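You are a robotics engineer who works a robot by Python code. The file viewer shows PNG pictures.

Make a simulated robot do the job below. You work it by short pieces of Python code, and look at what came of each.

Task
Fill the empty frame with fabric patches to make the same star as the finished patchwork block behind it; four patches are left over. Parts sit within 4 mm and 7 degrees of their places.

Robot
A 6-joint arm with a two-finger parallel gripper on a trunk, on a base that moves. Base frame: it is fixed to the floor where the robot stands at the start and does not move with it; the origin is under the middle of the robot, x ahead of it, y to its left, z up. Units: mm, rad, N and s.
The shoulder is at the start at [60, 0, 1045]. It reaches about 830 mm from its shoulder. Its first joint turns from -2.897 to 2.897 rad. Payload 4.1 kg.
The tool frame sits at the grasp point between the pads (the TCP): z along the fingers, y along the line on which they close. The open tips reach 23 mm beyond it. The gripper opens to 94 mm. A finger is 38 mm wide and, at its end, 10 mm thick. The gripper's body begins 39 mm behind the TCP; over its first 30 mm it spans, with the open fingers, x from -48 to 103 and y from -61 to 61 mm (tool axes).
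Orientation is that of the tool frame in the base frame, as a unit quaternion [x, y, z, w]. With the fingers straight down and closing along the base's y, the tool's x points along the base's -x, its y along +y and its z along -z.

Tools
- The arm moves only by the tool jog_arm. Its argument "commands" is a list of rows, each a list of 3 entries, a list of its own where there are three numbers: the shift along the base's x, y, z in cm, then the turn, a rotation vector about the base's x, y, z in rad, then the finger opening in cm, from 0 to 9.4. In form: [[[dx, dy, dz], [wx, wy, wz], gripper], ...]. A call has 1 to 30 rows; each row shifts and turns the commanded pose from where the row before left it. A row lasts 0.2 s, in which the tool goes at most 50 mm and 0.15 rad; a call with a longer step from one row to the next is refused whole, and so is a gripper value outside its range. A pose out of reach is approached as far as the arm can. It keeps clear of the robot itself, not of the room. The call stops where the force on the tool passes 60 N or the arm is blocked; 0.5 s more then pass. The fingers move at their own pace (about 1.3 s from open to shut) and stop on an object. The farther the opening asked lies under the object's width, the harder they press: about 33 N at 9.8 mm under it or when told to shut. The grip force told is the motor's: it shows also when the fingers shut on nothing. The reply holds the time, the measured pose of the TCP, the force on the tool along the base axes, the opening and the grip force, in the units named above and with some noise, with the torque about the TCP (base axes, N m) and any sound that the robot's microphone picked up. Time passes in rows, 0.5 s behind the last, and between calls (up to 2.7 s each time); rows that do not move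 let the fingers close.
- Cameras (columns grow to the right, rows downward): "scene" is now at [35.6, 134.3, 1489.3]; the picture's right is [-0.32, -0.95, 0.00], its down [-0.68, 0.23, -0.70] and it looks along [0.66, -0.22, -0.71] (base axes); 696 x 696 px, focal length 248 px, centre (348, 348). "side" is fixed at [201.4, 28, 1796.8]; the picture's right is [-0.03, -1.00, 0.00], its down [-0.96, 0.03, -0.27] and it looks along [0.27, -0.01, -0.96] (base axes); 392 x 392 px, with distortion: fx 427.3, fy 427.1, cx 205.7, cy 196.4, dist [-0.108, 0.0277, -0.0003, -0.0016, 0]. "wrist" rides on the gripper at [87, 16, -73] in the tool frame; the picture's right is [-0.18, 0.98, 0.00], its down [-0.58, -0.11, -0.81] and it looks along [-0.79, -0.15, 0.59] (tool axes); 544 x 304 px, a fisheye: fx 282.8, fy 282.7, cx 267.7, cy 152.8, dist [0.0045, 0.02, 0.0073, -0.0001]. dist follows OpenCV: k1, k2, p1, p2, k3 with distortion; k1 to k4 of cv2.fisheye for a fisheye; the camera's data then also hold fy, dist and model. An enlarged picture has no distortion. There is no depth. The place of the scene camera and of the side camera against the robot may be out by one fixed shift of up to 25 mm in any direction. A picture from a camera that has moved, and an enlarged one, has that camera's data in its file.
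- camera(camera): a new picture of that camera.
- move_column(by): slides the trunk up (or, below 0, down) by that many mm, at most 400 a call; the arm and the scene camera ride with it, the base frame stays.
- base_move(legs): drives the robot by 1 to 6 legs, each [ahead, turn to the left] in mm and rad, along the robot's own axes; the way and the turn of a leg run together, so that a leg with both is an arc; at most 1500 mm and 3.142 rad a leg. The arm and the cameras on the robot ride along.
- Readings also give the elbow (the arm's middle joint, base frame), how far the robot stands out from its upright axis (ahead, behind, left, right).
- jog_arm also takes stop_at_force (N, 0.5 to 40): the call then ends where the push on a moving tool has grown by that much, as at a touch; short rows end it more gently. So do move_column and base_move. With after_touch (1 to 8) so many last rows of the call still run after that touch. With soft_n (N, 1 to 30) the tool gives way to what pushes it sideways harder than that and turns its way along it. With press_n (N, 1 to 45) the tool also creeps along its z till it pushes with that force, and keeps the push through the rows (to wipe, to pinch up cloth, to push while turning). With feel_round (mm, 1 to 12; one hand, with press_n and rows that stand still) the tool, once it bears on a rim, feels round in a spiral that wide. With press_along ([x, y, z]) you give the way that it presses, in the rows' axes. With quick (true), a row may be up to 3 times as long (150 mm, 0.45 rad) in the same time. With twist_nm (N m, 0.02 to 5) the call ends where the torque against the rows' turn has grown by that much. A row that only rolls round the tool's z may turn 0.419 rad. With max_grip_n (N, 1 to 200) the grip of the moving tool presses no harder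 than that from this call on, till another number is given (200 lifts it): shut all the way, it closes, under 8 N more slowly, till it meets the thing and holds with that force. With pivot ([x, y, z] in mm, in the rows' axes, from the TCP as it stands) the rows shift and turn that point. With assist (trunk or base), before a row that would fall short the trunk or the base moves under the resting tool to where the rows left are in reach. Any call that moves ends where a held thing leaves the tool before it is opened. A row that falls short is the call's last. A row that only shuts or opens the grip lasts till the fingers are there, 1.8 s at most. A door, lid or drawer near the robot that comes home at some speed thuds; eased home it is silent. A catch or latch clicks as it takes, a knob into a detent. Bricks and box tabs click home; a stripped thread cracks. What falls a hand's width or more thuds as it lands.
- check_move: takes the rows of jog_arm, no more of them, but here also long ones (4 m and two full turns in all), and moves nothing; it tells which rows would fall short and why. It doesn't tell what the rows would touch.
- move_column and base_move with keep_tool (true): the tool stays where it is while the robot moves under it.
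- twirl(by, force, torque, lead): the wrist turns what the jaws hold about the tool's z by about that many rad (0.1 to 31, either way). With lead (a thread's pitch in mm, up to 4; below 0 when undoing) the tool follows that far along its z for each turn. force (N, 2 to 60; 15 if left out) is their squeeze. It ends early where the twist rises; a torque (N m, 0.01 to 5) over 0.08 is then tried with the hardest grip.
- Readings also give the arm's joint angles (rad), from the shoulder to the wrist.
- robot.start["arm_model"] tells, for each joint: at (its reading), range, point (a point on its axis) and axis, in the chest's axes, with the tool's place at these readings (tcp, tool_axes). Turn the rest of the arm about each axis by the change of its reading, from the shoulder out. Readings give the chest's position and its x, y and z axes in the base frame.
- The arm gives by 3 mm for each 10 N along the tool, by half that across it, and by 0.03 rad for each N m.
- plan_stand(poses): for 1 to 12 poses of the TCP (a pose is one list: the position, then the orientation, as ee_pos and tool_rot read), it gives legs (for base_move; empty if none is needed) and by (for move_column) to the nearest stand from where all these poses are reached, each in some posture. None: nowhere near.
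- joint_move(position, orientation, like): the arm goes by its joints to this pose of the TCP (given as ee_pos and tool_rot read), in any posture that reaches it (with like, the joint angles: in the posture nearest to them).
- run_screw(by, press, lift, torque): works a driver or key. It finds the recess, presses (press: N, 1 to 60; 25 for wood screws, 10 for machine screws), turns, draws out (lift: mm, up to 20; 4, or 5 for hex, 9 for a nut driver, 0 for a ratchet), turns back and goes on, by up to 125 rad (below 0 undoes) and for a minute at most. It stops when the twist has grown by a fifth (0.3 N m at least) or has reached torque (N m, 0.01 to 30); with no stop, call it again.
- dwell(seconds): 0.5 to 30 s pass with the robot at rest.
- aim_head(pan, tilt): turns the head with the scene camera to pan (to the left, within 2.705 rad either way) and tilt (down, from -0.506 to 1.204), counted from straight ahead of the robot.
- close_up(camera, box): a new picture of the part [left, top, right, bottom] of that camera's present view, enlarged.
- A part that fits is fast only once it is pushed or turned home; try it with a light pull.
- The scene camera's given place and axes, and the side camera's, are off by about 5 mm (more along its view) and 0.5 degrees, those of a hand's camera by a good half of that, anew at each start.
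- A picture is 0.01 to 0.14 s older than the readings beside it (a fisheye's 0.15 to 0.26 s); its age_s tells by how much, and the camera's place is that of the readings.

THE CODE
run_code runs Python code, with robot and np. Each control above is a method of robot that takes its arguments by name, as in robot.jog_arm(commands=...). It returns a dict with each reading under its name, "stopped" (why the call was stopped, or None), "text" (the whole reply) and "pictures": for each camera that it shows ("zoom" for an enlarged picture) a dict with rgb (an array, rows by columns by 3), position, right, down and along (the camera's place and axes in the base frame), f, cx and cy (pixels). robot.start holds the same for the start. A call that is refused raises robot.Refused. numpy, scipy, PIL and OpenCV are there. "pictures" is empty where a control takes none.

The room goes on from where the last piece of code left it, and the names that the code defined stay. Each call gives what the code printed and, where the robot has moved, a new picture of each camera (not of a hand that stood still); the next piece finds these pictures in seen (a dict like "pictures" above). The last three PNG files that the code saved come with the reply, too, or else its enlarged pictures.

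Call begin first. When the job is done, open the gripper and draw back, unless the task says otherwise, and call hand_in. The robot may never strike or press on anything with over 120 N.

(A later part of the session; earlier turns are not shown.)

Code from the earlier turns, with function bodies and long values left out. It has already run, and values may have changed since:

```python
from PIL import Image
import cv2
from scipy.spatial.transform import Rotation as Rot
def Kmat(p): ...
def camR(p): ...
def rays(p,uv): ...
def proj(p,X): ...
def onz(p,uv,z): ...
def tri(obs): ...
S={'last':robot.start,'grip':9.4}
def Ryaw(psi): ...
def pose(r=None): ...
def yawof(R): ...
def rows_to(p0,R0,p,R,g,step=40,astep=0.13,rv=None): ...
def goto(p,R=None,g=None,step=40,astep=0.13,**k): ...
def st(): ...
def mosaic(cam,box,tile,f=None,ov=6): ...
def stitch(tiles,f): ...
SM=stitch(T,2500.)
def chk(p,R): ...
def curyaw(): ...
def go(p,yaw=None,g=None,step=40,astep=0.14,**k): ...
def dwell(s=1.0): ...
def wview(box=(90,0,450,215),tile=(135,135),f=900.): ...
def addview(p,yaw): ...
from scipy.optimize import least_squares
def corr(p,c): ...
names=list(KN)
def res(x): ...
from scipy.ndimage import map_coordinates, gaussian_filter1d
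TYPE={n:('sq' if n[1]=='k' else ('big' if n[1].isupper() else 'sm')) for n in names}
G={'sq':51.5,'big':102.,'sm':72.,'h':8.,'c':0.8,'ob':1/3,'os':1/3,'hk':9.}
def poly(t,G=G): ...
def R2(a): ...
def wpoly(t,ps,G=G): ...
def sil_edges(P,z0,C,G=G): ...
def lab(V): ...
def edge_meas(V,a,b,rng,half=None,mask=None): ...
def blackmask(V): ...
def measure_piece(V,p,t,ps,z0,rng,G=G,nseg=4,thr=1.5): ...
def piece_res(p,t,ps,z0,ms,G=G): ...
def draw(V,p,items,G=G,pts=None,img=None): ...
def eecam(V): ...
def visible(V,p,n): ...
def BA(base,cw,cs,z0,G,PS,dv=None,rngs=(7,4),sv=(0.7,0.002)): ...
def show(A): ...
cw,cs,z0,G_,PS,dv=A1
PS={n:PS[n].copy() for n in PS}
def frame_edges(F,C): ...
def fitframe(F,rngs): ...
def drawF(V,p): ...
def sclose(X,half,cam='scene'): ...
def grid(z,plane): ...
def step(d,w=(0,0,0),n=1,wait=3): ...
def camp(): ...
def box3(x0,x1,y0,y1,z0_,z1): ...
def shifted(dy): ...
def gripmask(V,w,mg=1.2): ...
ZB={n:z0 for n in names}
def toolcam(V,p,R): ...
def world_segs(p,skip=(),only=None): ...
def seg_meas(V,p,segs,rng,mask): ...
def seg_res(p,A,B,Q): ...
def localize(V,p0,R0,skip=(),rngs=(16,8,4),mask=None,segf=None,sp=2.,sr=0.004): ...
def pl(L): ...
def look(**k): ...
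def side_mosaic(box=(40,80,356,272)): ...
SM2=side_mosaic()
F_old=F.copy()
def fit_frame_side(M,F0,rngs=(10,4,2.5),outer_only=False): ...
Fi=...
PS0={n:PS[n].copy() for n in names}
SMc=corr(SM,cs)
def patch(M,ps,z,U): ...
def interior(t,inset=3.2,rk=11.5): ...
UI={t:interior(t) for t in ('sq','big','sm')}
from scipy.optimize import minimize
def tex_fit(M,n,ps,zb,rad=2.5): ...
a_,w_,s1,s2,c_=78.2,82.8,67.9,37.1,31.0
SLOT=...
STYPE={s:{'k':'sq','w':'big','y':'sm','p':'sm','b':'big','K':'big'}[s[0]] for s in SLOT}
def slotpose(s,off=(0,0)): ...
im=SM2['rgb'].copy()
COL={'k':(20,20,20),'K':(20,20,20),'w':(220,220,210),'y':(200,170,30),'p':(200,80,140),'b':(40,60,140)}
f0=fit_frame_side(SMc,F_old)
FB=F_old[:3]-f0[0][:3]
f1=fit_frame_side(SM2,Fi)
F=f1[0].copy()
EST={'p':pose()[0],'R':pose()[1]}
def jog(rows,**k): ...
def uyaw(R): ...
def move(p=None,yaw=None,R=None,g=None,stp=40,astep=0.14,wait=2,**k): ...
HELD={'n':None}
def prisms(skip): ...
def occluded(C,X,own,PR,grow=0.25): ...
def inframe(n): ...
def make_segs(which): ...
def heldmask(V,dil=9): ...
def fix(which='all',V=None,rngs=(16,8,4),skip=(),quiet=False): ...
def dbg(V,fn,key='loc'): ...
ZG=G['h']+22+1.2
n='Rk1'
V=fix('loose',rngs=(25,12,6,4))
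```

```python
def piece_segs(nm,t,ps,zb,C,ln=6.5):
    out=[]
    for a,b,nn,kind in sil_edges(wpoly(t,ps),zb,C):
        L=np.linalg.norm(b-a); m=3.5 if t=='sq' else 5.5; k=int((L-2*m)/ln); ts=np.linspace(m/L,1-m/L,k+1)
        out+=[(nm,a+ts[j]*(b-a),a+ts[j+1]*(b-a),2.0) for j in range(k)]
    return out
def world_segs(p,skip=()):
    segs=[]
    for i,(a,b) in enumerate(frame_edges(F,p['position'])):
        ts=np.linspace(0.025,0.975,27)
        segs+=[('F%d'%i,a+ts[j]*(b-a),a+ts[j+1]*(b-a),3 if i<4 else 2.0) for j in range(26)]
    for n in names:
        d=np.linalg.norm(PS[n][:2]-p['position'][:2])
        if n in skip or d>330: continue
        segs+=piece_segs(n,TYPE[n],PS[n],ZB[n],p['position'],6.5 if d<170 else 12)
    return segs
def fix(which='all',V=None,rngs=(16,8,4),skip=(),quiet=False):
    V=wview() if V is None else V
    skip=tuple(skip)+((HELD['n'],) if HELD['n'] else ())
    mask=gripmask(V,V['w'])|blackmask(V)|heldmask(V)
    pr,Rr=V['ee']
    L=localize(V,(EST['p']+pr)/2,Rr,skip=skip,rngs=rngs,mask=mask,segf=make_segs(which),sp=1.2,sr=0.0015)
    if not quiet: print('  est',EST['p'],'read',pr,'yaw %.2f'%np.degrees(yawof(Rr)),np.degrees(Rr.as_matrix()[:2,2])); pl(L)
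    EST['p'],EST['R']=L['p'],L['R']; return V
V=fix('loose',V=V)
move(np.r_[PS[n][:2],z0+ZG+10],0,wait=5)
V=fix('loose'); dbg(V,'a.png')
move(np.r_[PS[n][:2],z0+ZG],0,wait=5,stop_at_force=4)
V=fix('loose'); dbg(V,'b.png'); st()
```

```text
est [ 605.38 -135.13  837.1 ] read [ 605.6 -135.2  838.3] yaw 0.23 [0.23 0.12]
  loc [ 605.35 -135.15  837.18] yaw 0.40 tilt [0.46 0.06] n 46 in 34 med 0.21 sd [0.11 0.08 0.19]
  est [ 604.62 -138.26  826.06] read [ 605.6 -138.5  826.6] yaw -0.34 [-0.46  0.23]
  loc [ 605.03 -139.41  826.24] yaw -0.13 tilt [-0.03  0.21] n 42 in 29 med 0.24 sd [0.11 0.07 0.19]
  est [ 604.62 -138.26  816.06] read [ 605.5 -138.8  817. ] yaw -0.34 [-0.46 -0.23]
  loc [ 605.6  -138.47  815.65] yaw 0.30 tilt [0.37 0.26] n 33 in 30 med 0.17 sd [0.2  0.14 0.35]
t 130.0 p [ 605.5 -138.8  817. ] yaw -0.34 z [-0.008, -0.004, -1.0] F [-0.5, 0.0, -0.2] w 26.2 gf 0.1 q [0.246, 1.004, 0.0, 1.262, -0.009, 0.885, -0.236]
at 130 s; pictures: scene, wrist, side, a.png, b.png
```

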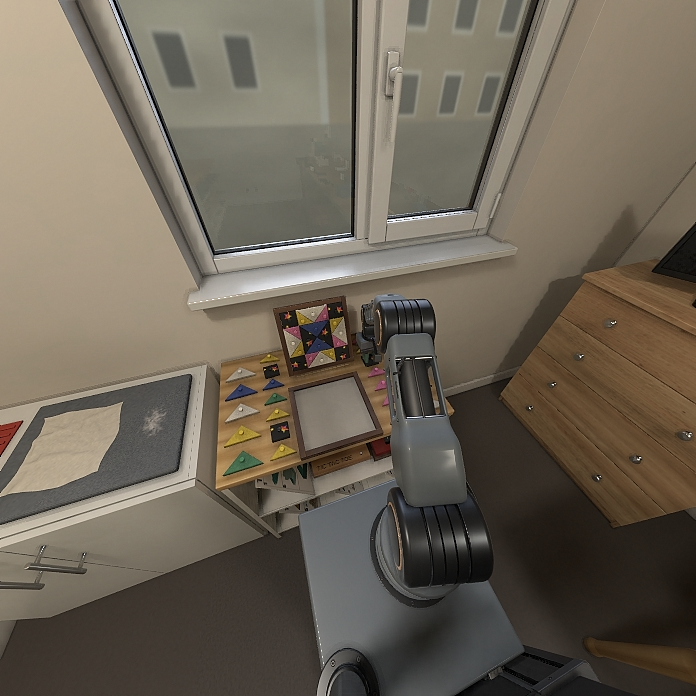

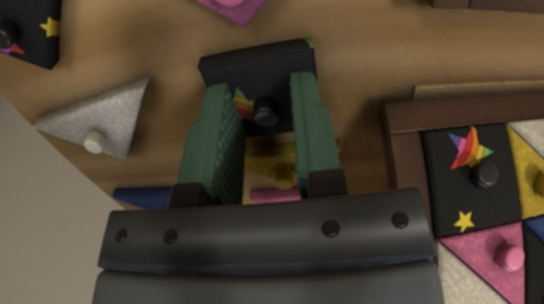

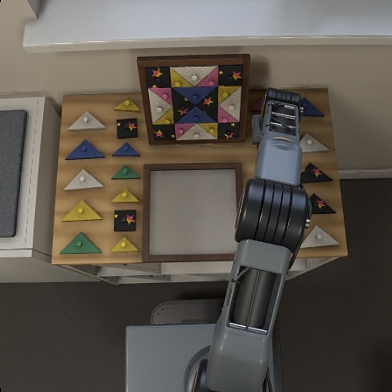

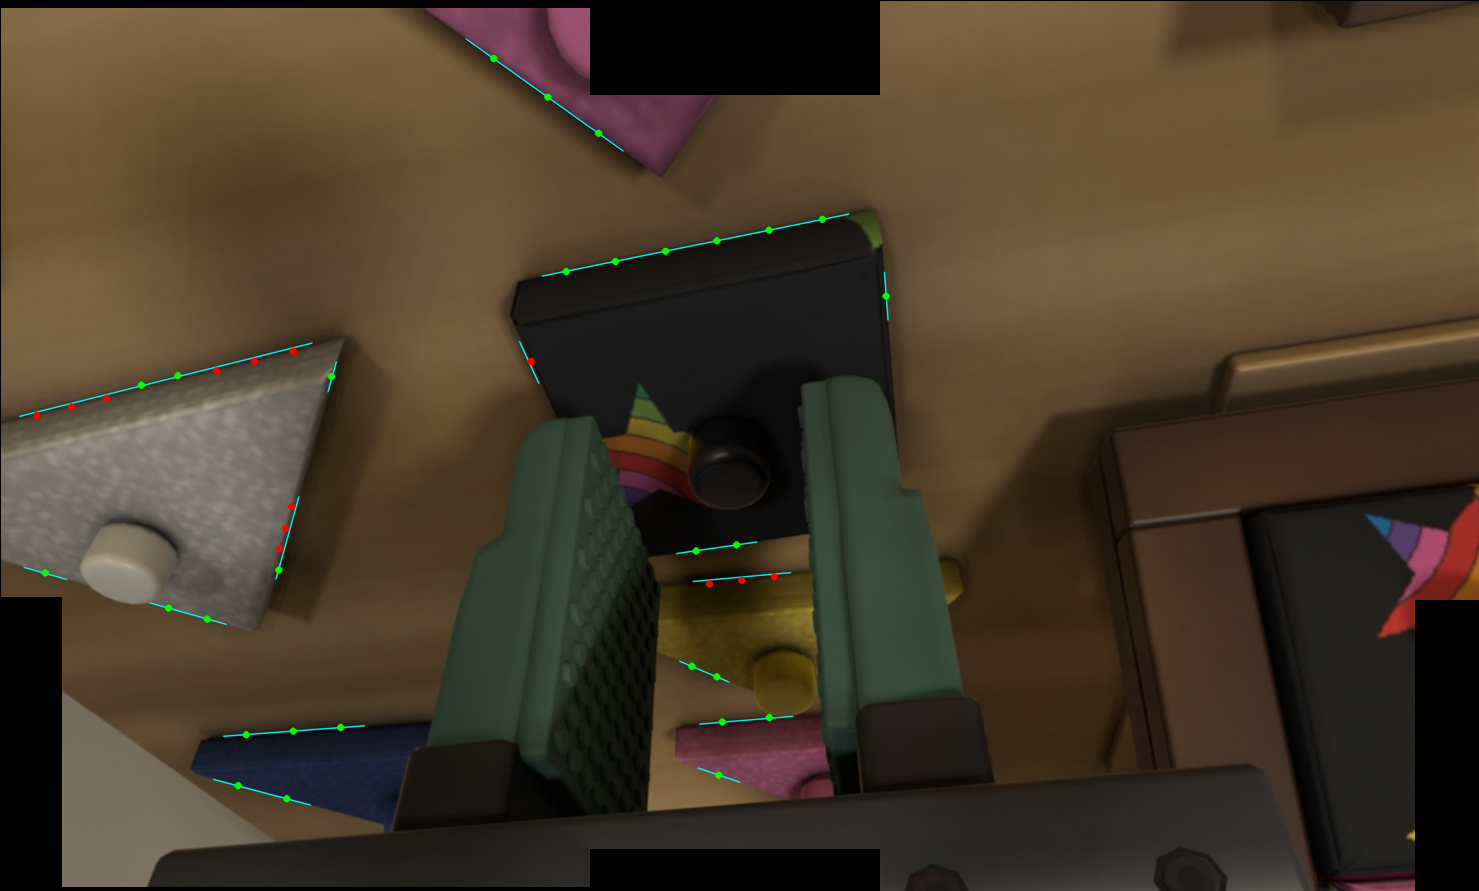

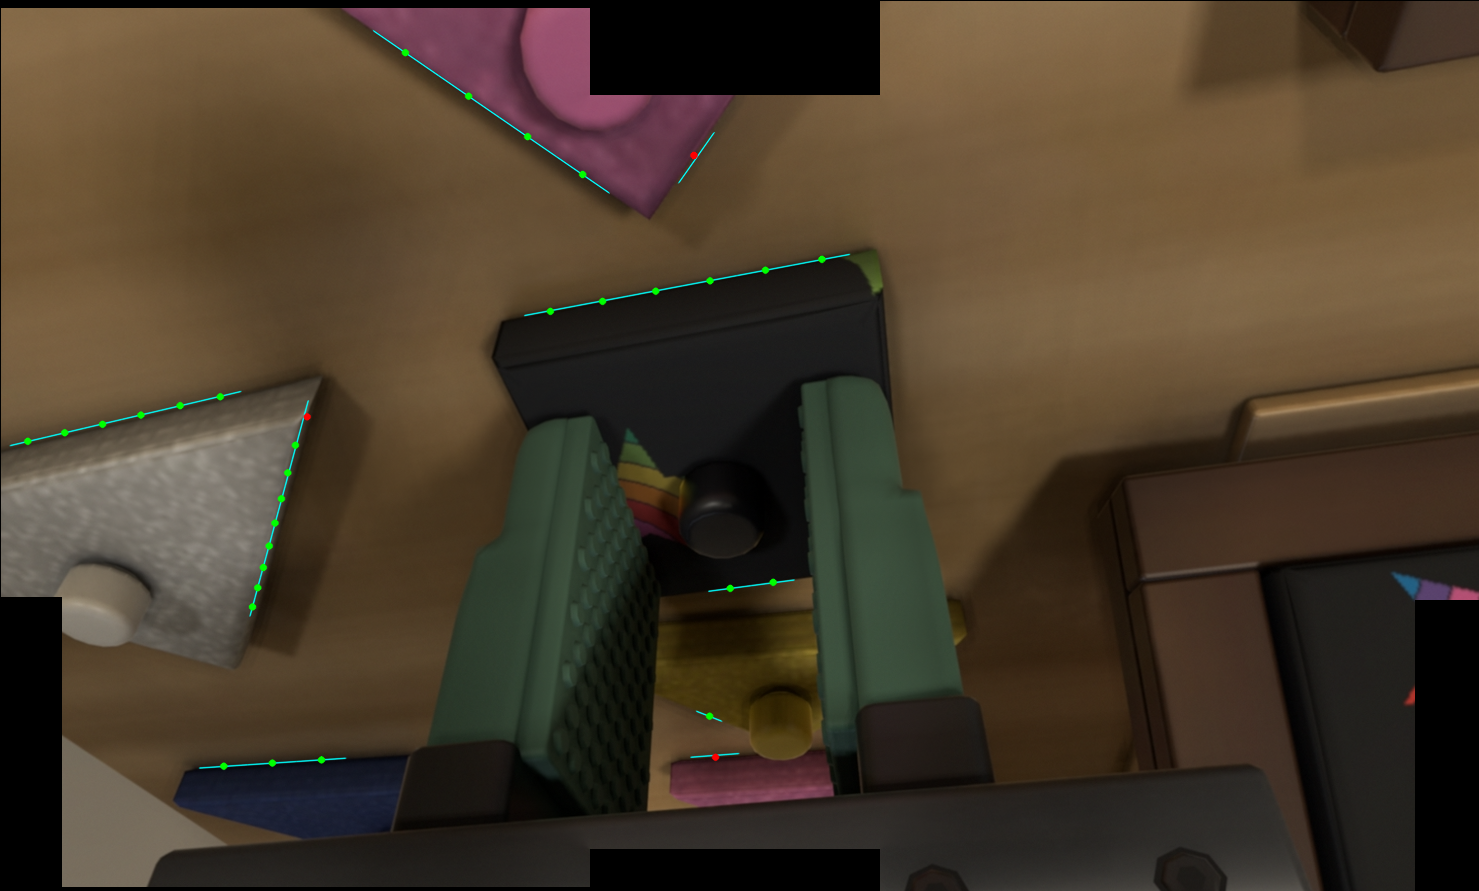

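```python
def localize(V,p0,R0,skip=(),rngs=(16,8,4),mask=None,segf=None,sp=2.,sr=0.004,sig=2.0,key='loc'):
    mask=(gripmask(V,V['w'])|blackmask(V)) if mask is None else mask
    x=np.zeros(6); cam=lambda x: toolcam(V,p0+x[:3],Rot.from_rotvec(x[3:])*R0)
    for rng in rngs:
        p=cam(x); M=seg_meas(V,p,(segf or world_segs)(p,skip),rng,mask)
        if not M: continue
        A,B,Q=[np.array([m[k] for m in M]) for k in (1,2,3)]
        c=max(1.5,rng/3)
        def res(x):
            r=seg_res(cam(x),A,B,Q); r=np.sign(r)*c*np.sqrt(np.log1p((r/c)**2))
            return np.r_[r/sig,x[:3]/sp,x[3:]/sr]
        s=least_squares(res,x,x_scale=[1,1,1,.005,.005,.005]); x=s.x; Ml=M
    r=seg_res(cam(x),A,B,Q); cov=np.linalg.inv(s.jac.T@s.jac)
    V[key]=dict(p=p0+x[:3],R=Rot.from_rotvec(x[3:])*R0,M=Ml,r=r,sd=np.sqrt(np.diag(cov)),cam=cam(x),x=x)
    return V[key]
def fix(which='all',V=None,rngs=(16,8,4),skip=(),quiet=False):
    V=wview() if V is None else V
    skip=tuple(skip)+((HELD['n'],) if HELD['n'] else ())
    mask=gripmask(V,V['w'])|blackmask(V)|heldmask(V)
    pr,Rr=V['ee']
    L=localize(V,(EST['p']+pr)/2,Rr,skip=skip,rngs=rngs,mask=mask,segf=make_segs(which),sp=1.0,sr=0.001)
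    if not quiet: print('  est',EST['p'],'read',pr,'yaw %.2f'%np.degrees(yawof(Rr)),np.degrees(Rr.as_matrix()[:2,2])); pl(L)
    EST['p'],EST['R']=L['p'],L['R']; return V
V=fix('loose',V=V)
move(np.r_[PS[n][:2],z0+ZG],0,wait=5,stop_at_force=4)
V=fix('loose'); Vpick=V
def grip(g,n=1,**k): return jog([[[0,0,0],[0,0,0],g]]*n,**k)
r=grip(0.0,3,max_grip_n=20); st(); print(r['text'])
V=wview(); Image.fromarray(V['rgb']).save('a.png')
```

```text
est [ 605.6  -138.47  815.65] read [ 605.5 -138.8  817. ] yaw -0.34 [-0.46 -0.23]
  loc [ 605.43 -138.38  816.34] yaw -0.34 tilt [-0.45 -0.23] n 35 in 19 med 1.36 sd [0.22 0.17 0.34]
  est [ 604.62 -138.26  816.06] read [ 606.2 -139.4  815.8] yaw 0.23 [0.11 0.  ]
  loc [ 605.14 -138.36  815.52] yaw 0.23 tilt [0.12 0.  ] n 32 in 18 med 1.23 sd [0.23 0.17 0.33]
t 133.0 p [ 603.9 -139.4  815.4] yaw 0.23 z [0.002, -0.002, -1.0] F [0.2, 0.1, 0.0] w 11.0 gf 19.1 q [0.25, 0.998, 0.0, 1.279, 0.002, 0.864, -0.253]
clock: 133.0
ee_pos: [603.9, -139.4, 815.4]
tool_rot: [-0.002, 1.0, -0.001, 0.001]
contact_force: [0.2, 0.1, 0.0]
mean force: [0.06, 0.08, 0.05]
wrist_torque: [-0.01, -0.02, -0.02]
width: 11.0
grasp_force: 19.1
joint angles: [0.25, 0.998, 0.0, 1.279, 0.002, 0.864, -0.253]
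elbow: [332.8, -69.1, 1186.2]
joints allow a turn about the tool's z of: [3.142, -2.618]
trunk travel left (down, up): [-475.0, 115.0]
robot x, y, heading: [0.4, -3.1, -0.002]
stands out: [656.0, 255.0, 272.0, 268.0]
chest position: [-0.4, -0.2, 1045.9]
chest axes: [[1.0, 0.0, 0.0], [0.0, 1.0, 0.0], [0.0, 0.0, 1.0]]
head pan, tilt: [-0.325, 0.794]
at 133 s; pictures: scene, wrist, side, a.png
```

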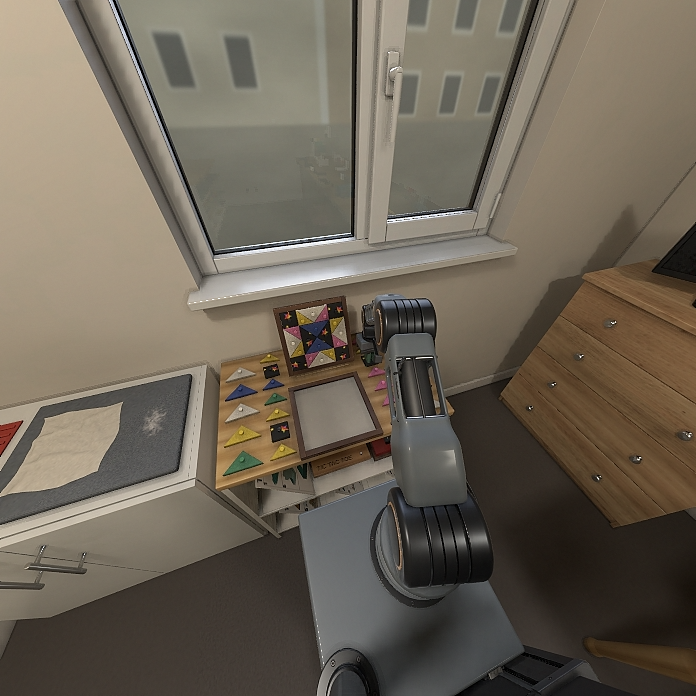

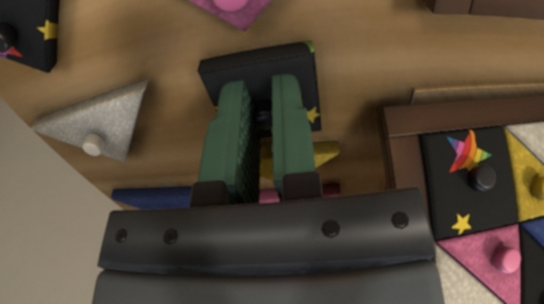

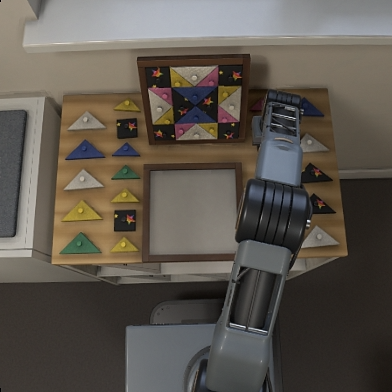

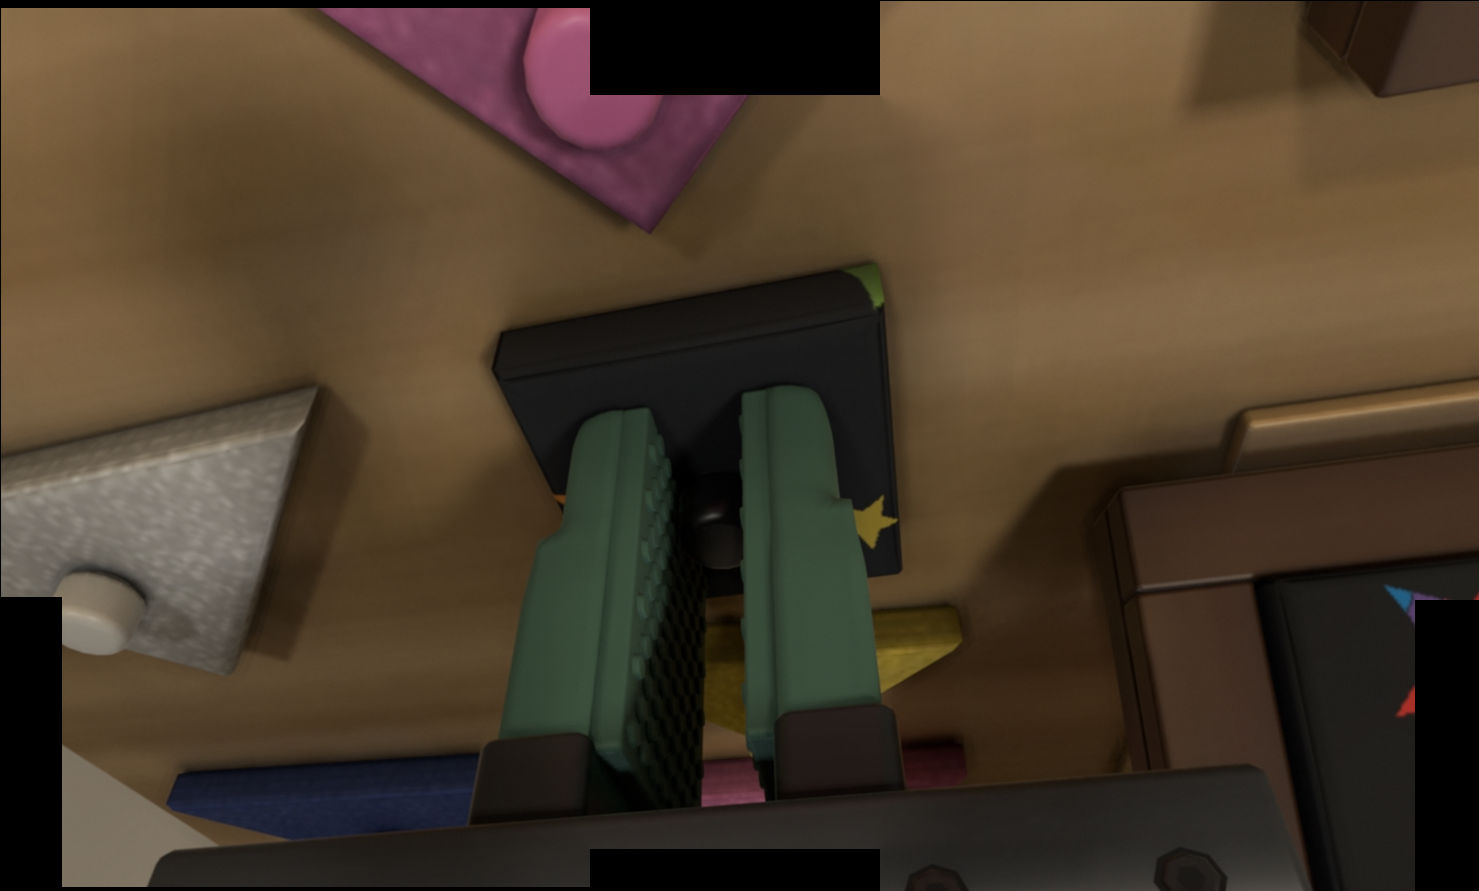

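```python
def Rz(a): return Rot.from_euler('z',a)
def set_held(n):
    Rp=Rz(PS[n][2]); HELD.update(n=n,p=Rp.inv().apply(EST['p']-np.r_[PS[n][:2],ZB[n]]),R=Rp.inv()*EST['R'])
def inhand(V=None,rngs=(18,9,5),sp=(1.0,1.0,0.4),sr=(0.004,0.004,0.04),store=True):
    V=wview() if V is None else V; t=TYPE[HELD['n']]
    oc=np.array([[np.cos(a),np.sin(a)] for a in np.arange(8)*np.pi/4])*7
    def segf(p,skip):
        s=piece_segs('H',t,np.zeros(3),0.,p['position'],ln=3.5)
        o=occluded(p['position'],np.array([(x[1]+x[2])/2 for x in s]),np.array(['H']*len(s)),[('knob',oc,G['h'],G['h']+G['hk'])])
        return [x for x,k in zip(s,o) if not k]
    L=localize(V,HELD['p'],HELD['R'],rngs=rngs,mask=gripmask(V,V['w'],0.6)|blackmask(V),segf=segf,sp=np.array(sp),sr=np.array(sr),sig=1.5,key='hand')
    print('  in hand: change',L['x'][:3],np.degrees(L['x'][3:]),'p',L['p'],'n',len(L['r']),'in',int((abs(L['r'])<1.5).sum()),'med %.2f'%np.median(abs(L['r'])),'sd',L['sd'][:3],np.degrees(L['sd'][3:]))
    if store: HELD['p'],HELD['R']=L['p'],L['R']
    return V
def tool_for(ps,zb):
    Rp=Rz(ps[2]); return np.r_[ps[:2],zb]+Rp.apply(HELD['p']),Rp*HELD['R']
def held_pose():
    Rp=EST['R']*HELD['R'].inv(); c=EST['p']-Rp.apply(HELD['p']); x=Rp.as_matrix()
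    return np.r_[c[:2],np.arctan2(x[1,0],x[0,0])],c[2],np.degrees(x[:2,2])
def wrap(a): return (a+np.pi)%(2*np.pi)-np.pi
def err(ps):
    h,zb,tl=held_pose(); e=np.r_[h[:2]-ps[:2],np.degrees(wrap(h[2]-ps[2]))]; print('  err',e,'over floor %.2f'%(zb-F[5]),'tilt',tl); return e
set_held(n); print(HELD['p'])
inhand(V,store=False)
move(EST['p']+[0,0,6],stp=6,wait=0); move(EST['p']+[0,0,39],wait=4)
V=inhand(); dbg(V,'a.png','hand'); st()
slot='kFR'; tg=slotpose(slot,(-2,2)); p,R=tool_for(tg,F[5]+33)
move(p,0,R=R,wait=5)
V=fix('all',rngs=(25,12,6,4)); dbg(V,'b.png'); err(tg)
p,R=tool_for(tg,F[5]+10); move(p,R=R,wait=5,stop_at_force=4)
V=fix('frame'); dbg(V,'c.png'); err(tg); inhand(V,store=False,rngs=(6,4))
```

```text
[ 0.51 -0.11 33.59]
  in hand: change [-1.14  0.21  0.07] [0.   0.03 0.08] p [-0.63  0.1  33.66] n 29 in 29 med 0.09 sd [0.17 0.11 0.21] [0.21 0.23 0.2 ]
  in hand: change [-1.23  0.22  0.1 ] [-0.02  0.03  0.07] p [-0.72  0.11 33.69] n 29 in 29 med 0.07 sd [0.17 0.11 0.21] [0.21 0.23 0.21]
t 134.7 p [ 604.3 -137.2  861.2] yaw 0.23 z [0.002, -0.002, -1.0] F [0.2, -0.3, -0.3] w 11.0 gf 19.3 q [0.248, 0.909, 0.0, 1.295, 0.002, 0.935, -0.253]
  est [514.7  -24.17 859.99] read [512.6 -24.2 861.9] yaw -1.72 [ 0.23 -0.23]
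  loc [512.51 -23.15 860.87] yaw -1.73 tilt [ 0.21 -0.21] n 61 in 55 med 0.20 sd [0.19 0.18 0.26]
  err [-2.11  0.91 -0.24] over floor 33.88 tilt [-0.13  0.19]
  est [514.7  -24.17 836.99] read [515.4 -23.1 837. ] yaw -1.49 [-0.11  0.23]
  loc [515.27 -23.01 836.91] yaw -1.48 tilt [-0.11  0.23] n 36 in 36 med 0.20 sd [0.54 0.28 0.49]
  err [0.46 1.31 0.01] over floor 9.91 tilt [ 0.2  -0.24]
  in hand: change [0.04 0.   0.02] [ 0.02 -0.    0.  ] p [-0.67  0.11 33.71] n 28 in 27 med 0.06 sd [0.17 0.11 0.21] [0.21 0.23 0.21]
at 139 s; pictures: scene, wrist, side, a.png, b.png, c.png
```

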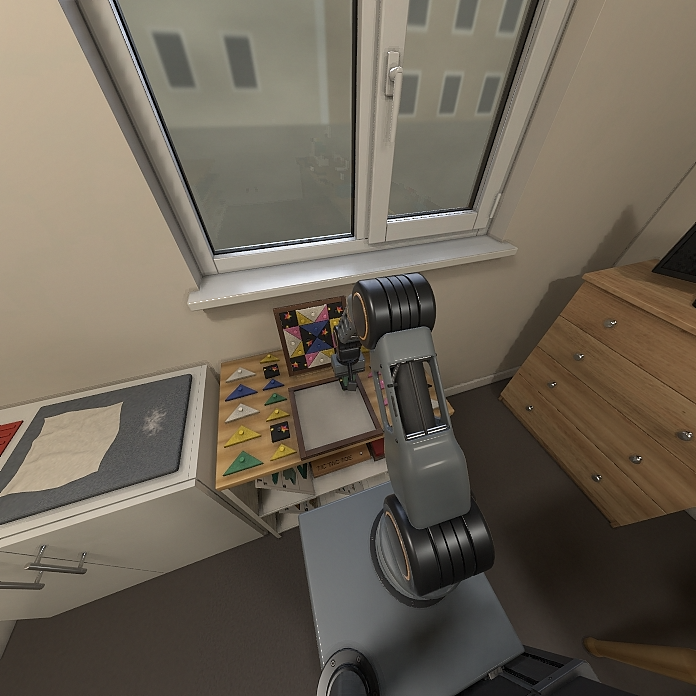

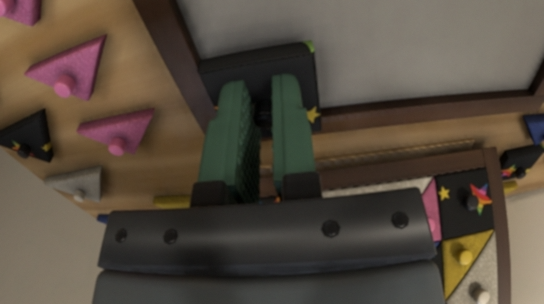

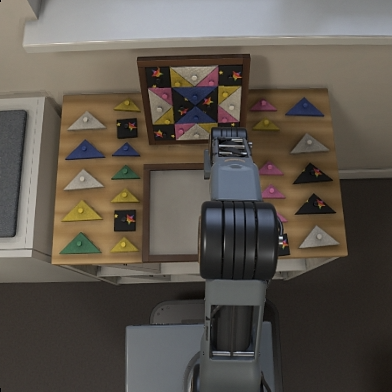

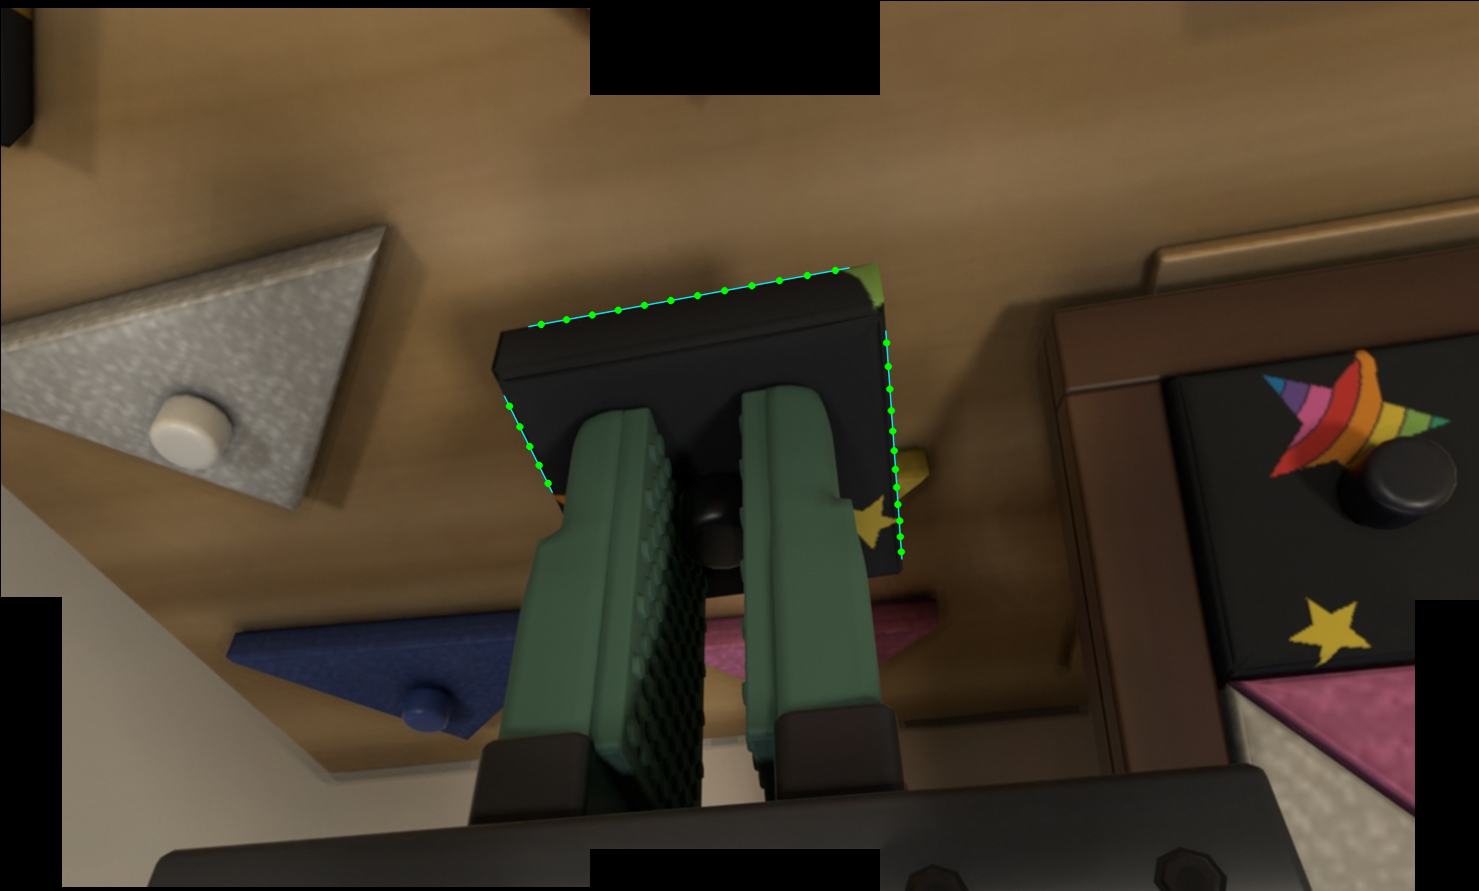

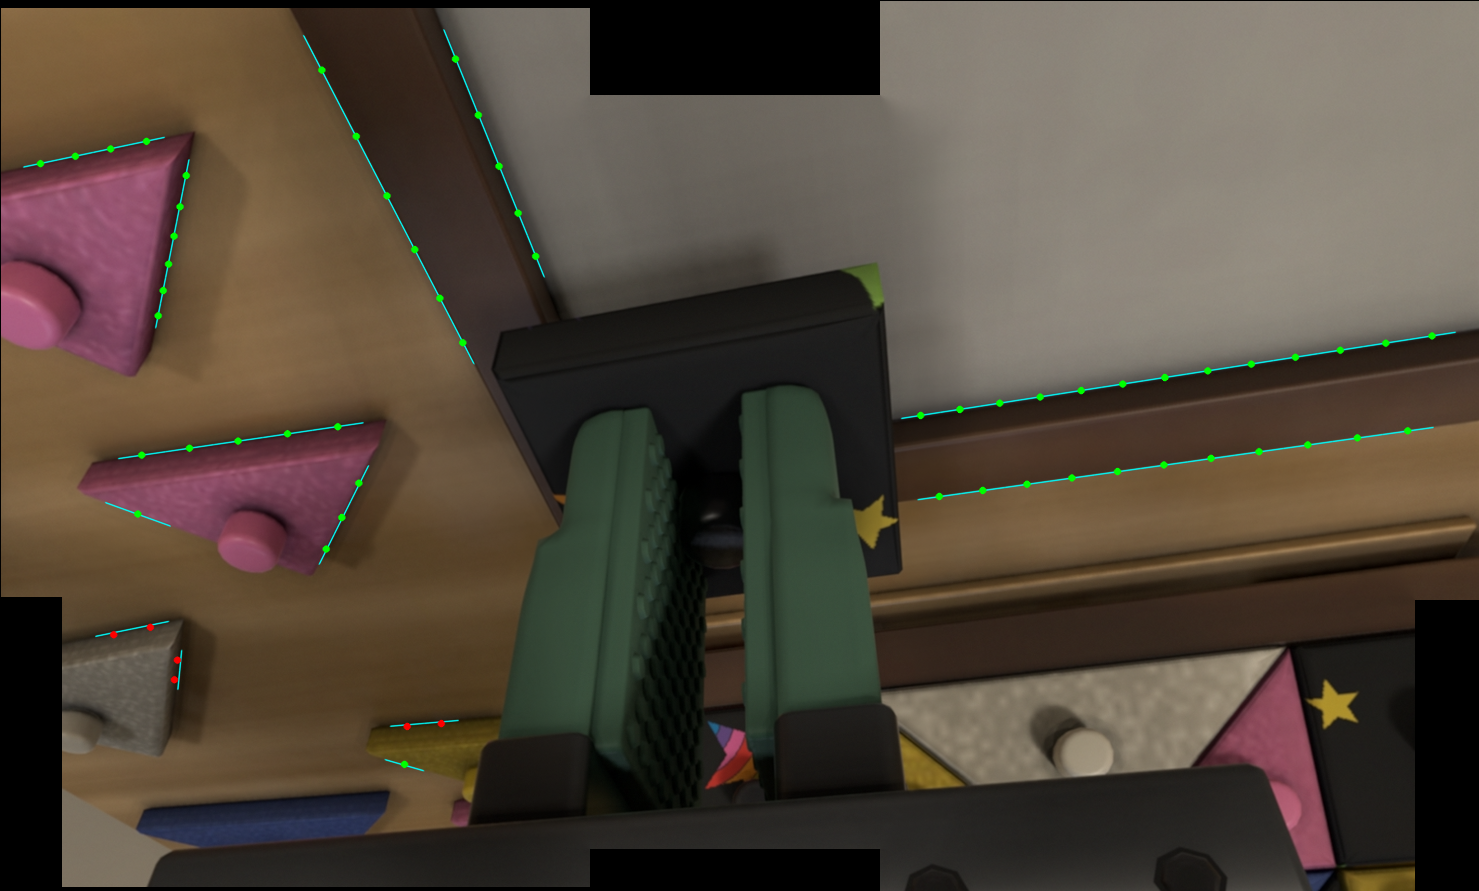

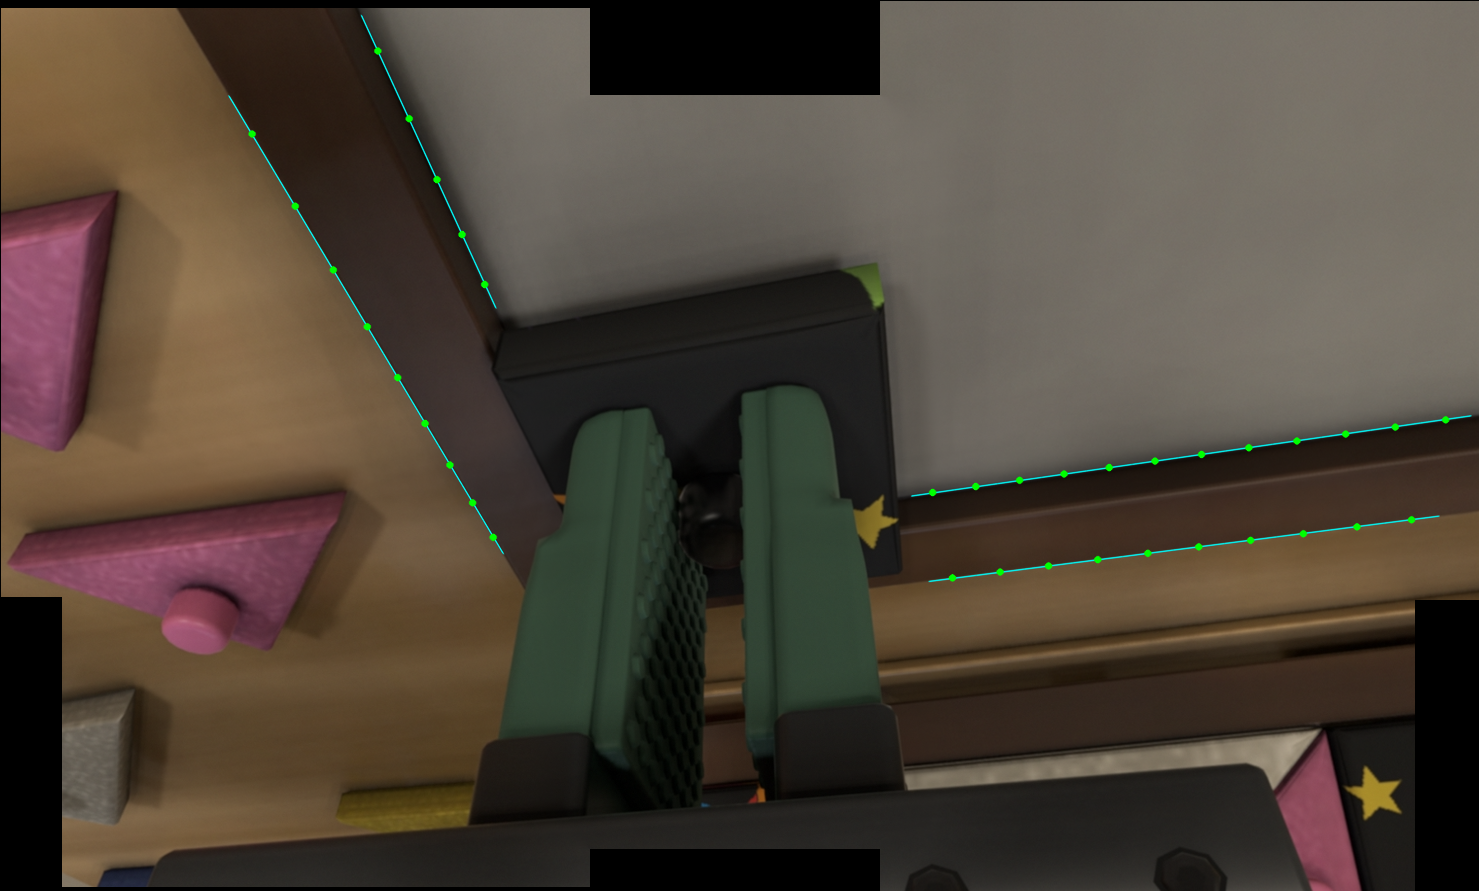

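```python
def servo(tg,dz,which='all',rngs=(12,6,4),saf=4,lev=True,stp=40):
    p,R=tool_for(tg,F[5]+dz)
    if not lev:
        h=held_pose()[0]; R=Rz(wrap(tg[2]-h[2]))*EST['R']
        Rp=R*HELD['R'].inv(); p=np.r_[tg[:2],F[5]+dz]+Rp.apply(HELD['p'])
    r=move(p,R=R,wait=4,stop_at_force=saf,stp=stp); print('  F',r.get('mean force'))
    V=fix(which,rngs=rngs,quiet=True); pl(V['loc']); return V,err(tg)
V,e=servo(slotpose(slot,(-1.5,1.5)),1.8,lev=False)
tg=slotpose(slot)
V,e=servo(tg,1.2,lev=False); dbg(V,'a.png')
print(S['last']['text'])
```

```text
F [0.14, -0.14, -0.03]
  loc [516.01 -25.56 827.72] yaw -1.42 tilt [-0.01  0.19] n 52 in 49 med 0.25 sd [0.2  0.18 0.21]
  err [ 0.76 -0.76  0.07] over floor 0.73 tilt [ 0.1  -0.21]
  F [-0.49, 0.79, -0.19]
  loc [517.67 -26.73 827.71] yaw -1.45 tilt [-0.13  0.23] n 53 in 48 med 0.11 sd [0.19 0.17 0.21]
  err [ 0.87 -0.39  0.04] over floor 0.71 tilt [ 0.22 -0.24]
clock: 141.2
ee_pos: [518.7, -26.5, 828.7]
tool_rot: [0.013, 1.0, 0.002, -0.001]
contact_force: [0.7, 0.3, -1.1]
mean force: [-0.49, 0.79, -0.19]
wrist_torque: [0.02, -0.01, -0.02]
width: 11.0
grasp_force: 19.5
joint angles: [0.061, 0.716, 0.0, 1.799, 0.007, 0.628, -0.04]
elbow: [292.7, -13.4, 1258.6]
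joints allow a turn about the tool's z of: [2.967, -2.967]
trunk travel left (down, up): [-475.0, 115.0]
robot x, y, heading: [0.4, -3.1, -0.002]
stands out: [567.0, 255.0, 272.0, 268.0]
chest position: [-0.4, -0.1, 1045.9]
chest axes: [[1.0, 0.0001, 0.0], [-0.0001, 1.0, -0.0001], [0.0, 0.0001, 1.0]]
head pan, tilt: [-0.325, 0.794]
at 141 s; pictures: scene, wrist, side, a.png
```

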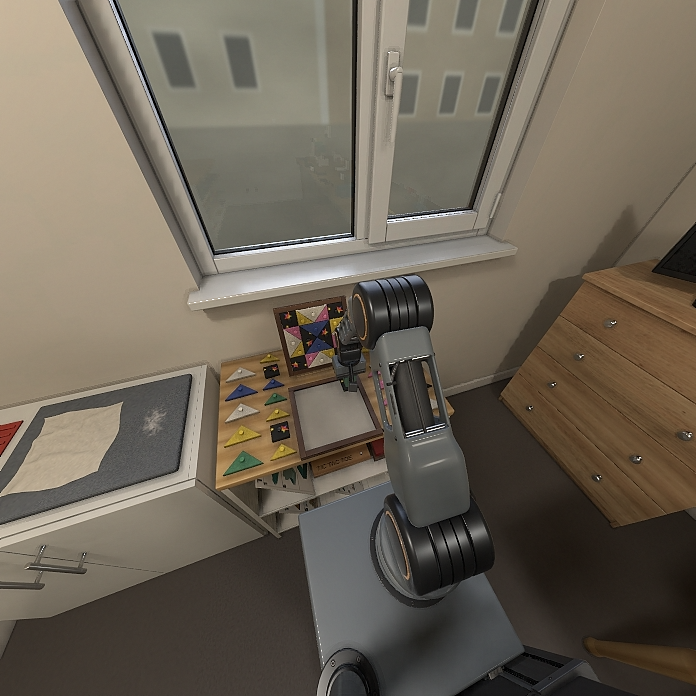

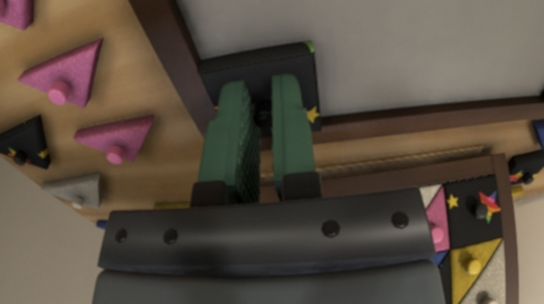

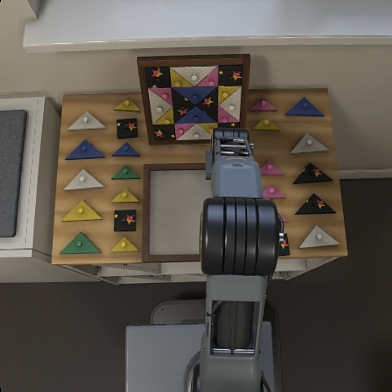

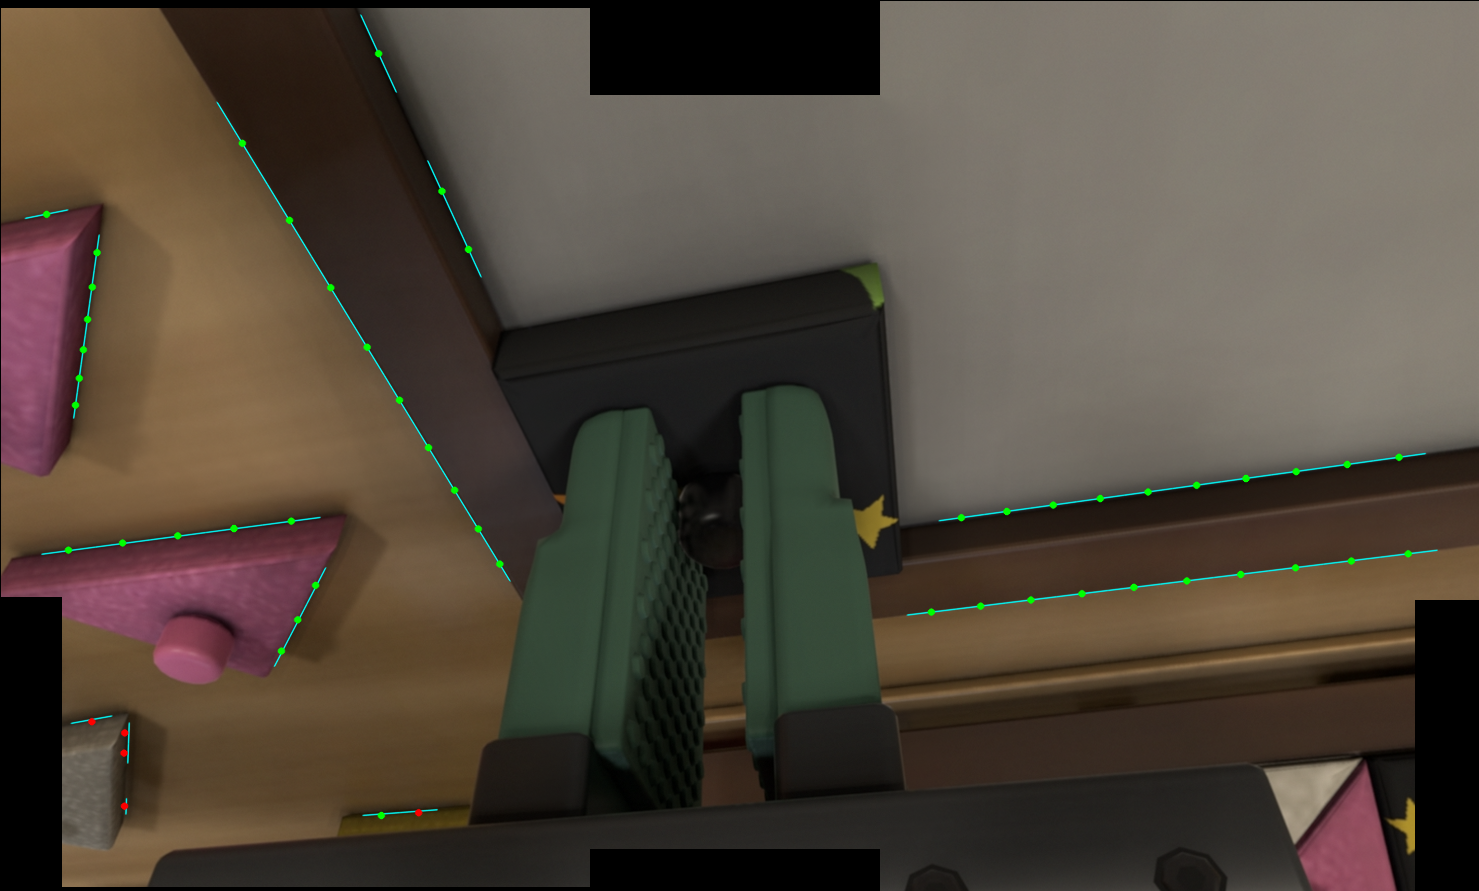

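```python
def mf(): return np.array(S['last'].get('mean force',S['last']['contact_force']))
def touchdown(maxd=3.0,d=0.6,thr=1.2):
    s=0
    while s<maxd:
        move(EST['p']+[0,0,-d],wait=4); s+=d; f=mf(); print('   down',round(s,1),f)
        if f[2]>thr: return True
    return False
WHERE={}
def release(zb,slot=None,up=35,g=2.2):
    n=HELD['n']; PS[n]=held_pose()[0]; ZB[n]=zb; HELD['n']=None
    if slot: WHERE[slot]=n
    grip(g,3); move(EST['p']+[0,0,10],stp=10,wait=0); move(EST['p']+[0,0,up-10],wait=2)
def park():
    p=EST['p']; move([min(p[0],520),p[1],max(p[2],900)],wait=0); move([330,-330,1000],0,wait=4)
def relF(ps): return np.r_[R2(-F[2])@(ps[:2]-F[:2]),np.degrees(wrap(ps[2]-F[2]))]
NOM={}
for s,(x,y,t) in SLOT.items():
    mp={a_:78.,w_:104-52*0.41421,s1:52+15.23,s2:52-15.23,c_:52-52*0.41421,0:0}
    NOM[s]=np.array([np.sign(x)*mp[abs(x)],np.sign(y)*mp[abs(y)],t])
def survey(box=(135,152,261,278),save='s.png',extra=()):
    global F,SV
    SV=side_mosaic(box); f=fit_frame_side(SV,F,rngs=(6,3,2.5),outer_only=len(WHERE)>6); Fn=f[0].copy(); Fn[:3]+=FB if len(WHERE)<=6 else FBO
    print('frame',Fn[:2],'%.2f'%np.degrees(Fn[2]),'moved',Fn[:2]-F[:2],'%.2f'%np.degrees(Fn[2]-F[2]),f[1],'%.2f'%f[2]); F=Fn
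    for s,n in list(WHERE.items())+[(None,n) for n in extra]:
        q,c=tex_fit(SV,n,PS[n],ZB[n]); d=np.r_[q[:2]-PS[n][:2],np.degrees(wrap(q[2]-PS[n][2]))]
        if c>0.45: PS[n]=q
        if s is None: print(' ',n,'ncc %.2f'%c,'moved',d); continue
        e=relF(PS[n])-SLOT[s]; e[2]=(e[2]+180)%360-180
        print(' ',s,n,'ncc %.2f'%c,'moved',d,'off target',e,'off nominal %.1f'%np.linalg.norm(relF(PS[n])[:2]-NOM[s][:2]))
    Image.fromarray(SV['rgb']).save(save)
FBO=F[:3]-fit_frame_side(SM2,F,rngs=(6,3,2.5),outer_only=True)[0][:3]; print(FBO)
touchdown()
V=fix('all',rngs=(8,4),quiet=True); err(tg)
release(F[5],slot); park(); survey()
```

```text
[-0.26 -0.08 -0.  ]
   down 0.6 [-0.23  0.98 -0.29]
   down 1.2 [0.34 0.99 0.67]
   down 1.8 [-1.39  0.9   2.69]
  err [ 0.58 -0.38  0.02] over floor 0.18 tilt [ 0.21 -0.14]
frame [440.2   52.59] -0.61 moved [ 0.18 -0.11] -0.01 53 0.31
  kFR Rk1 ncc 0.99 moved [-0.22  0.03 -0.01] off target [ 0.2  -0.22  0.03] off nominal 0.6
at 151 s; pictures: scene, wrist, side, s.png
```

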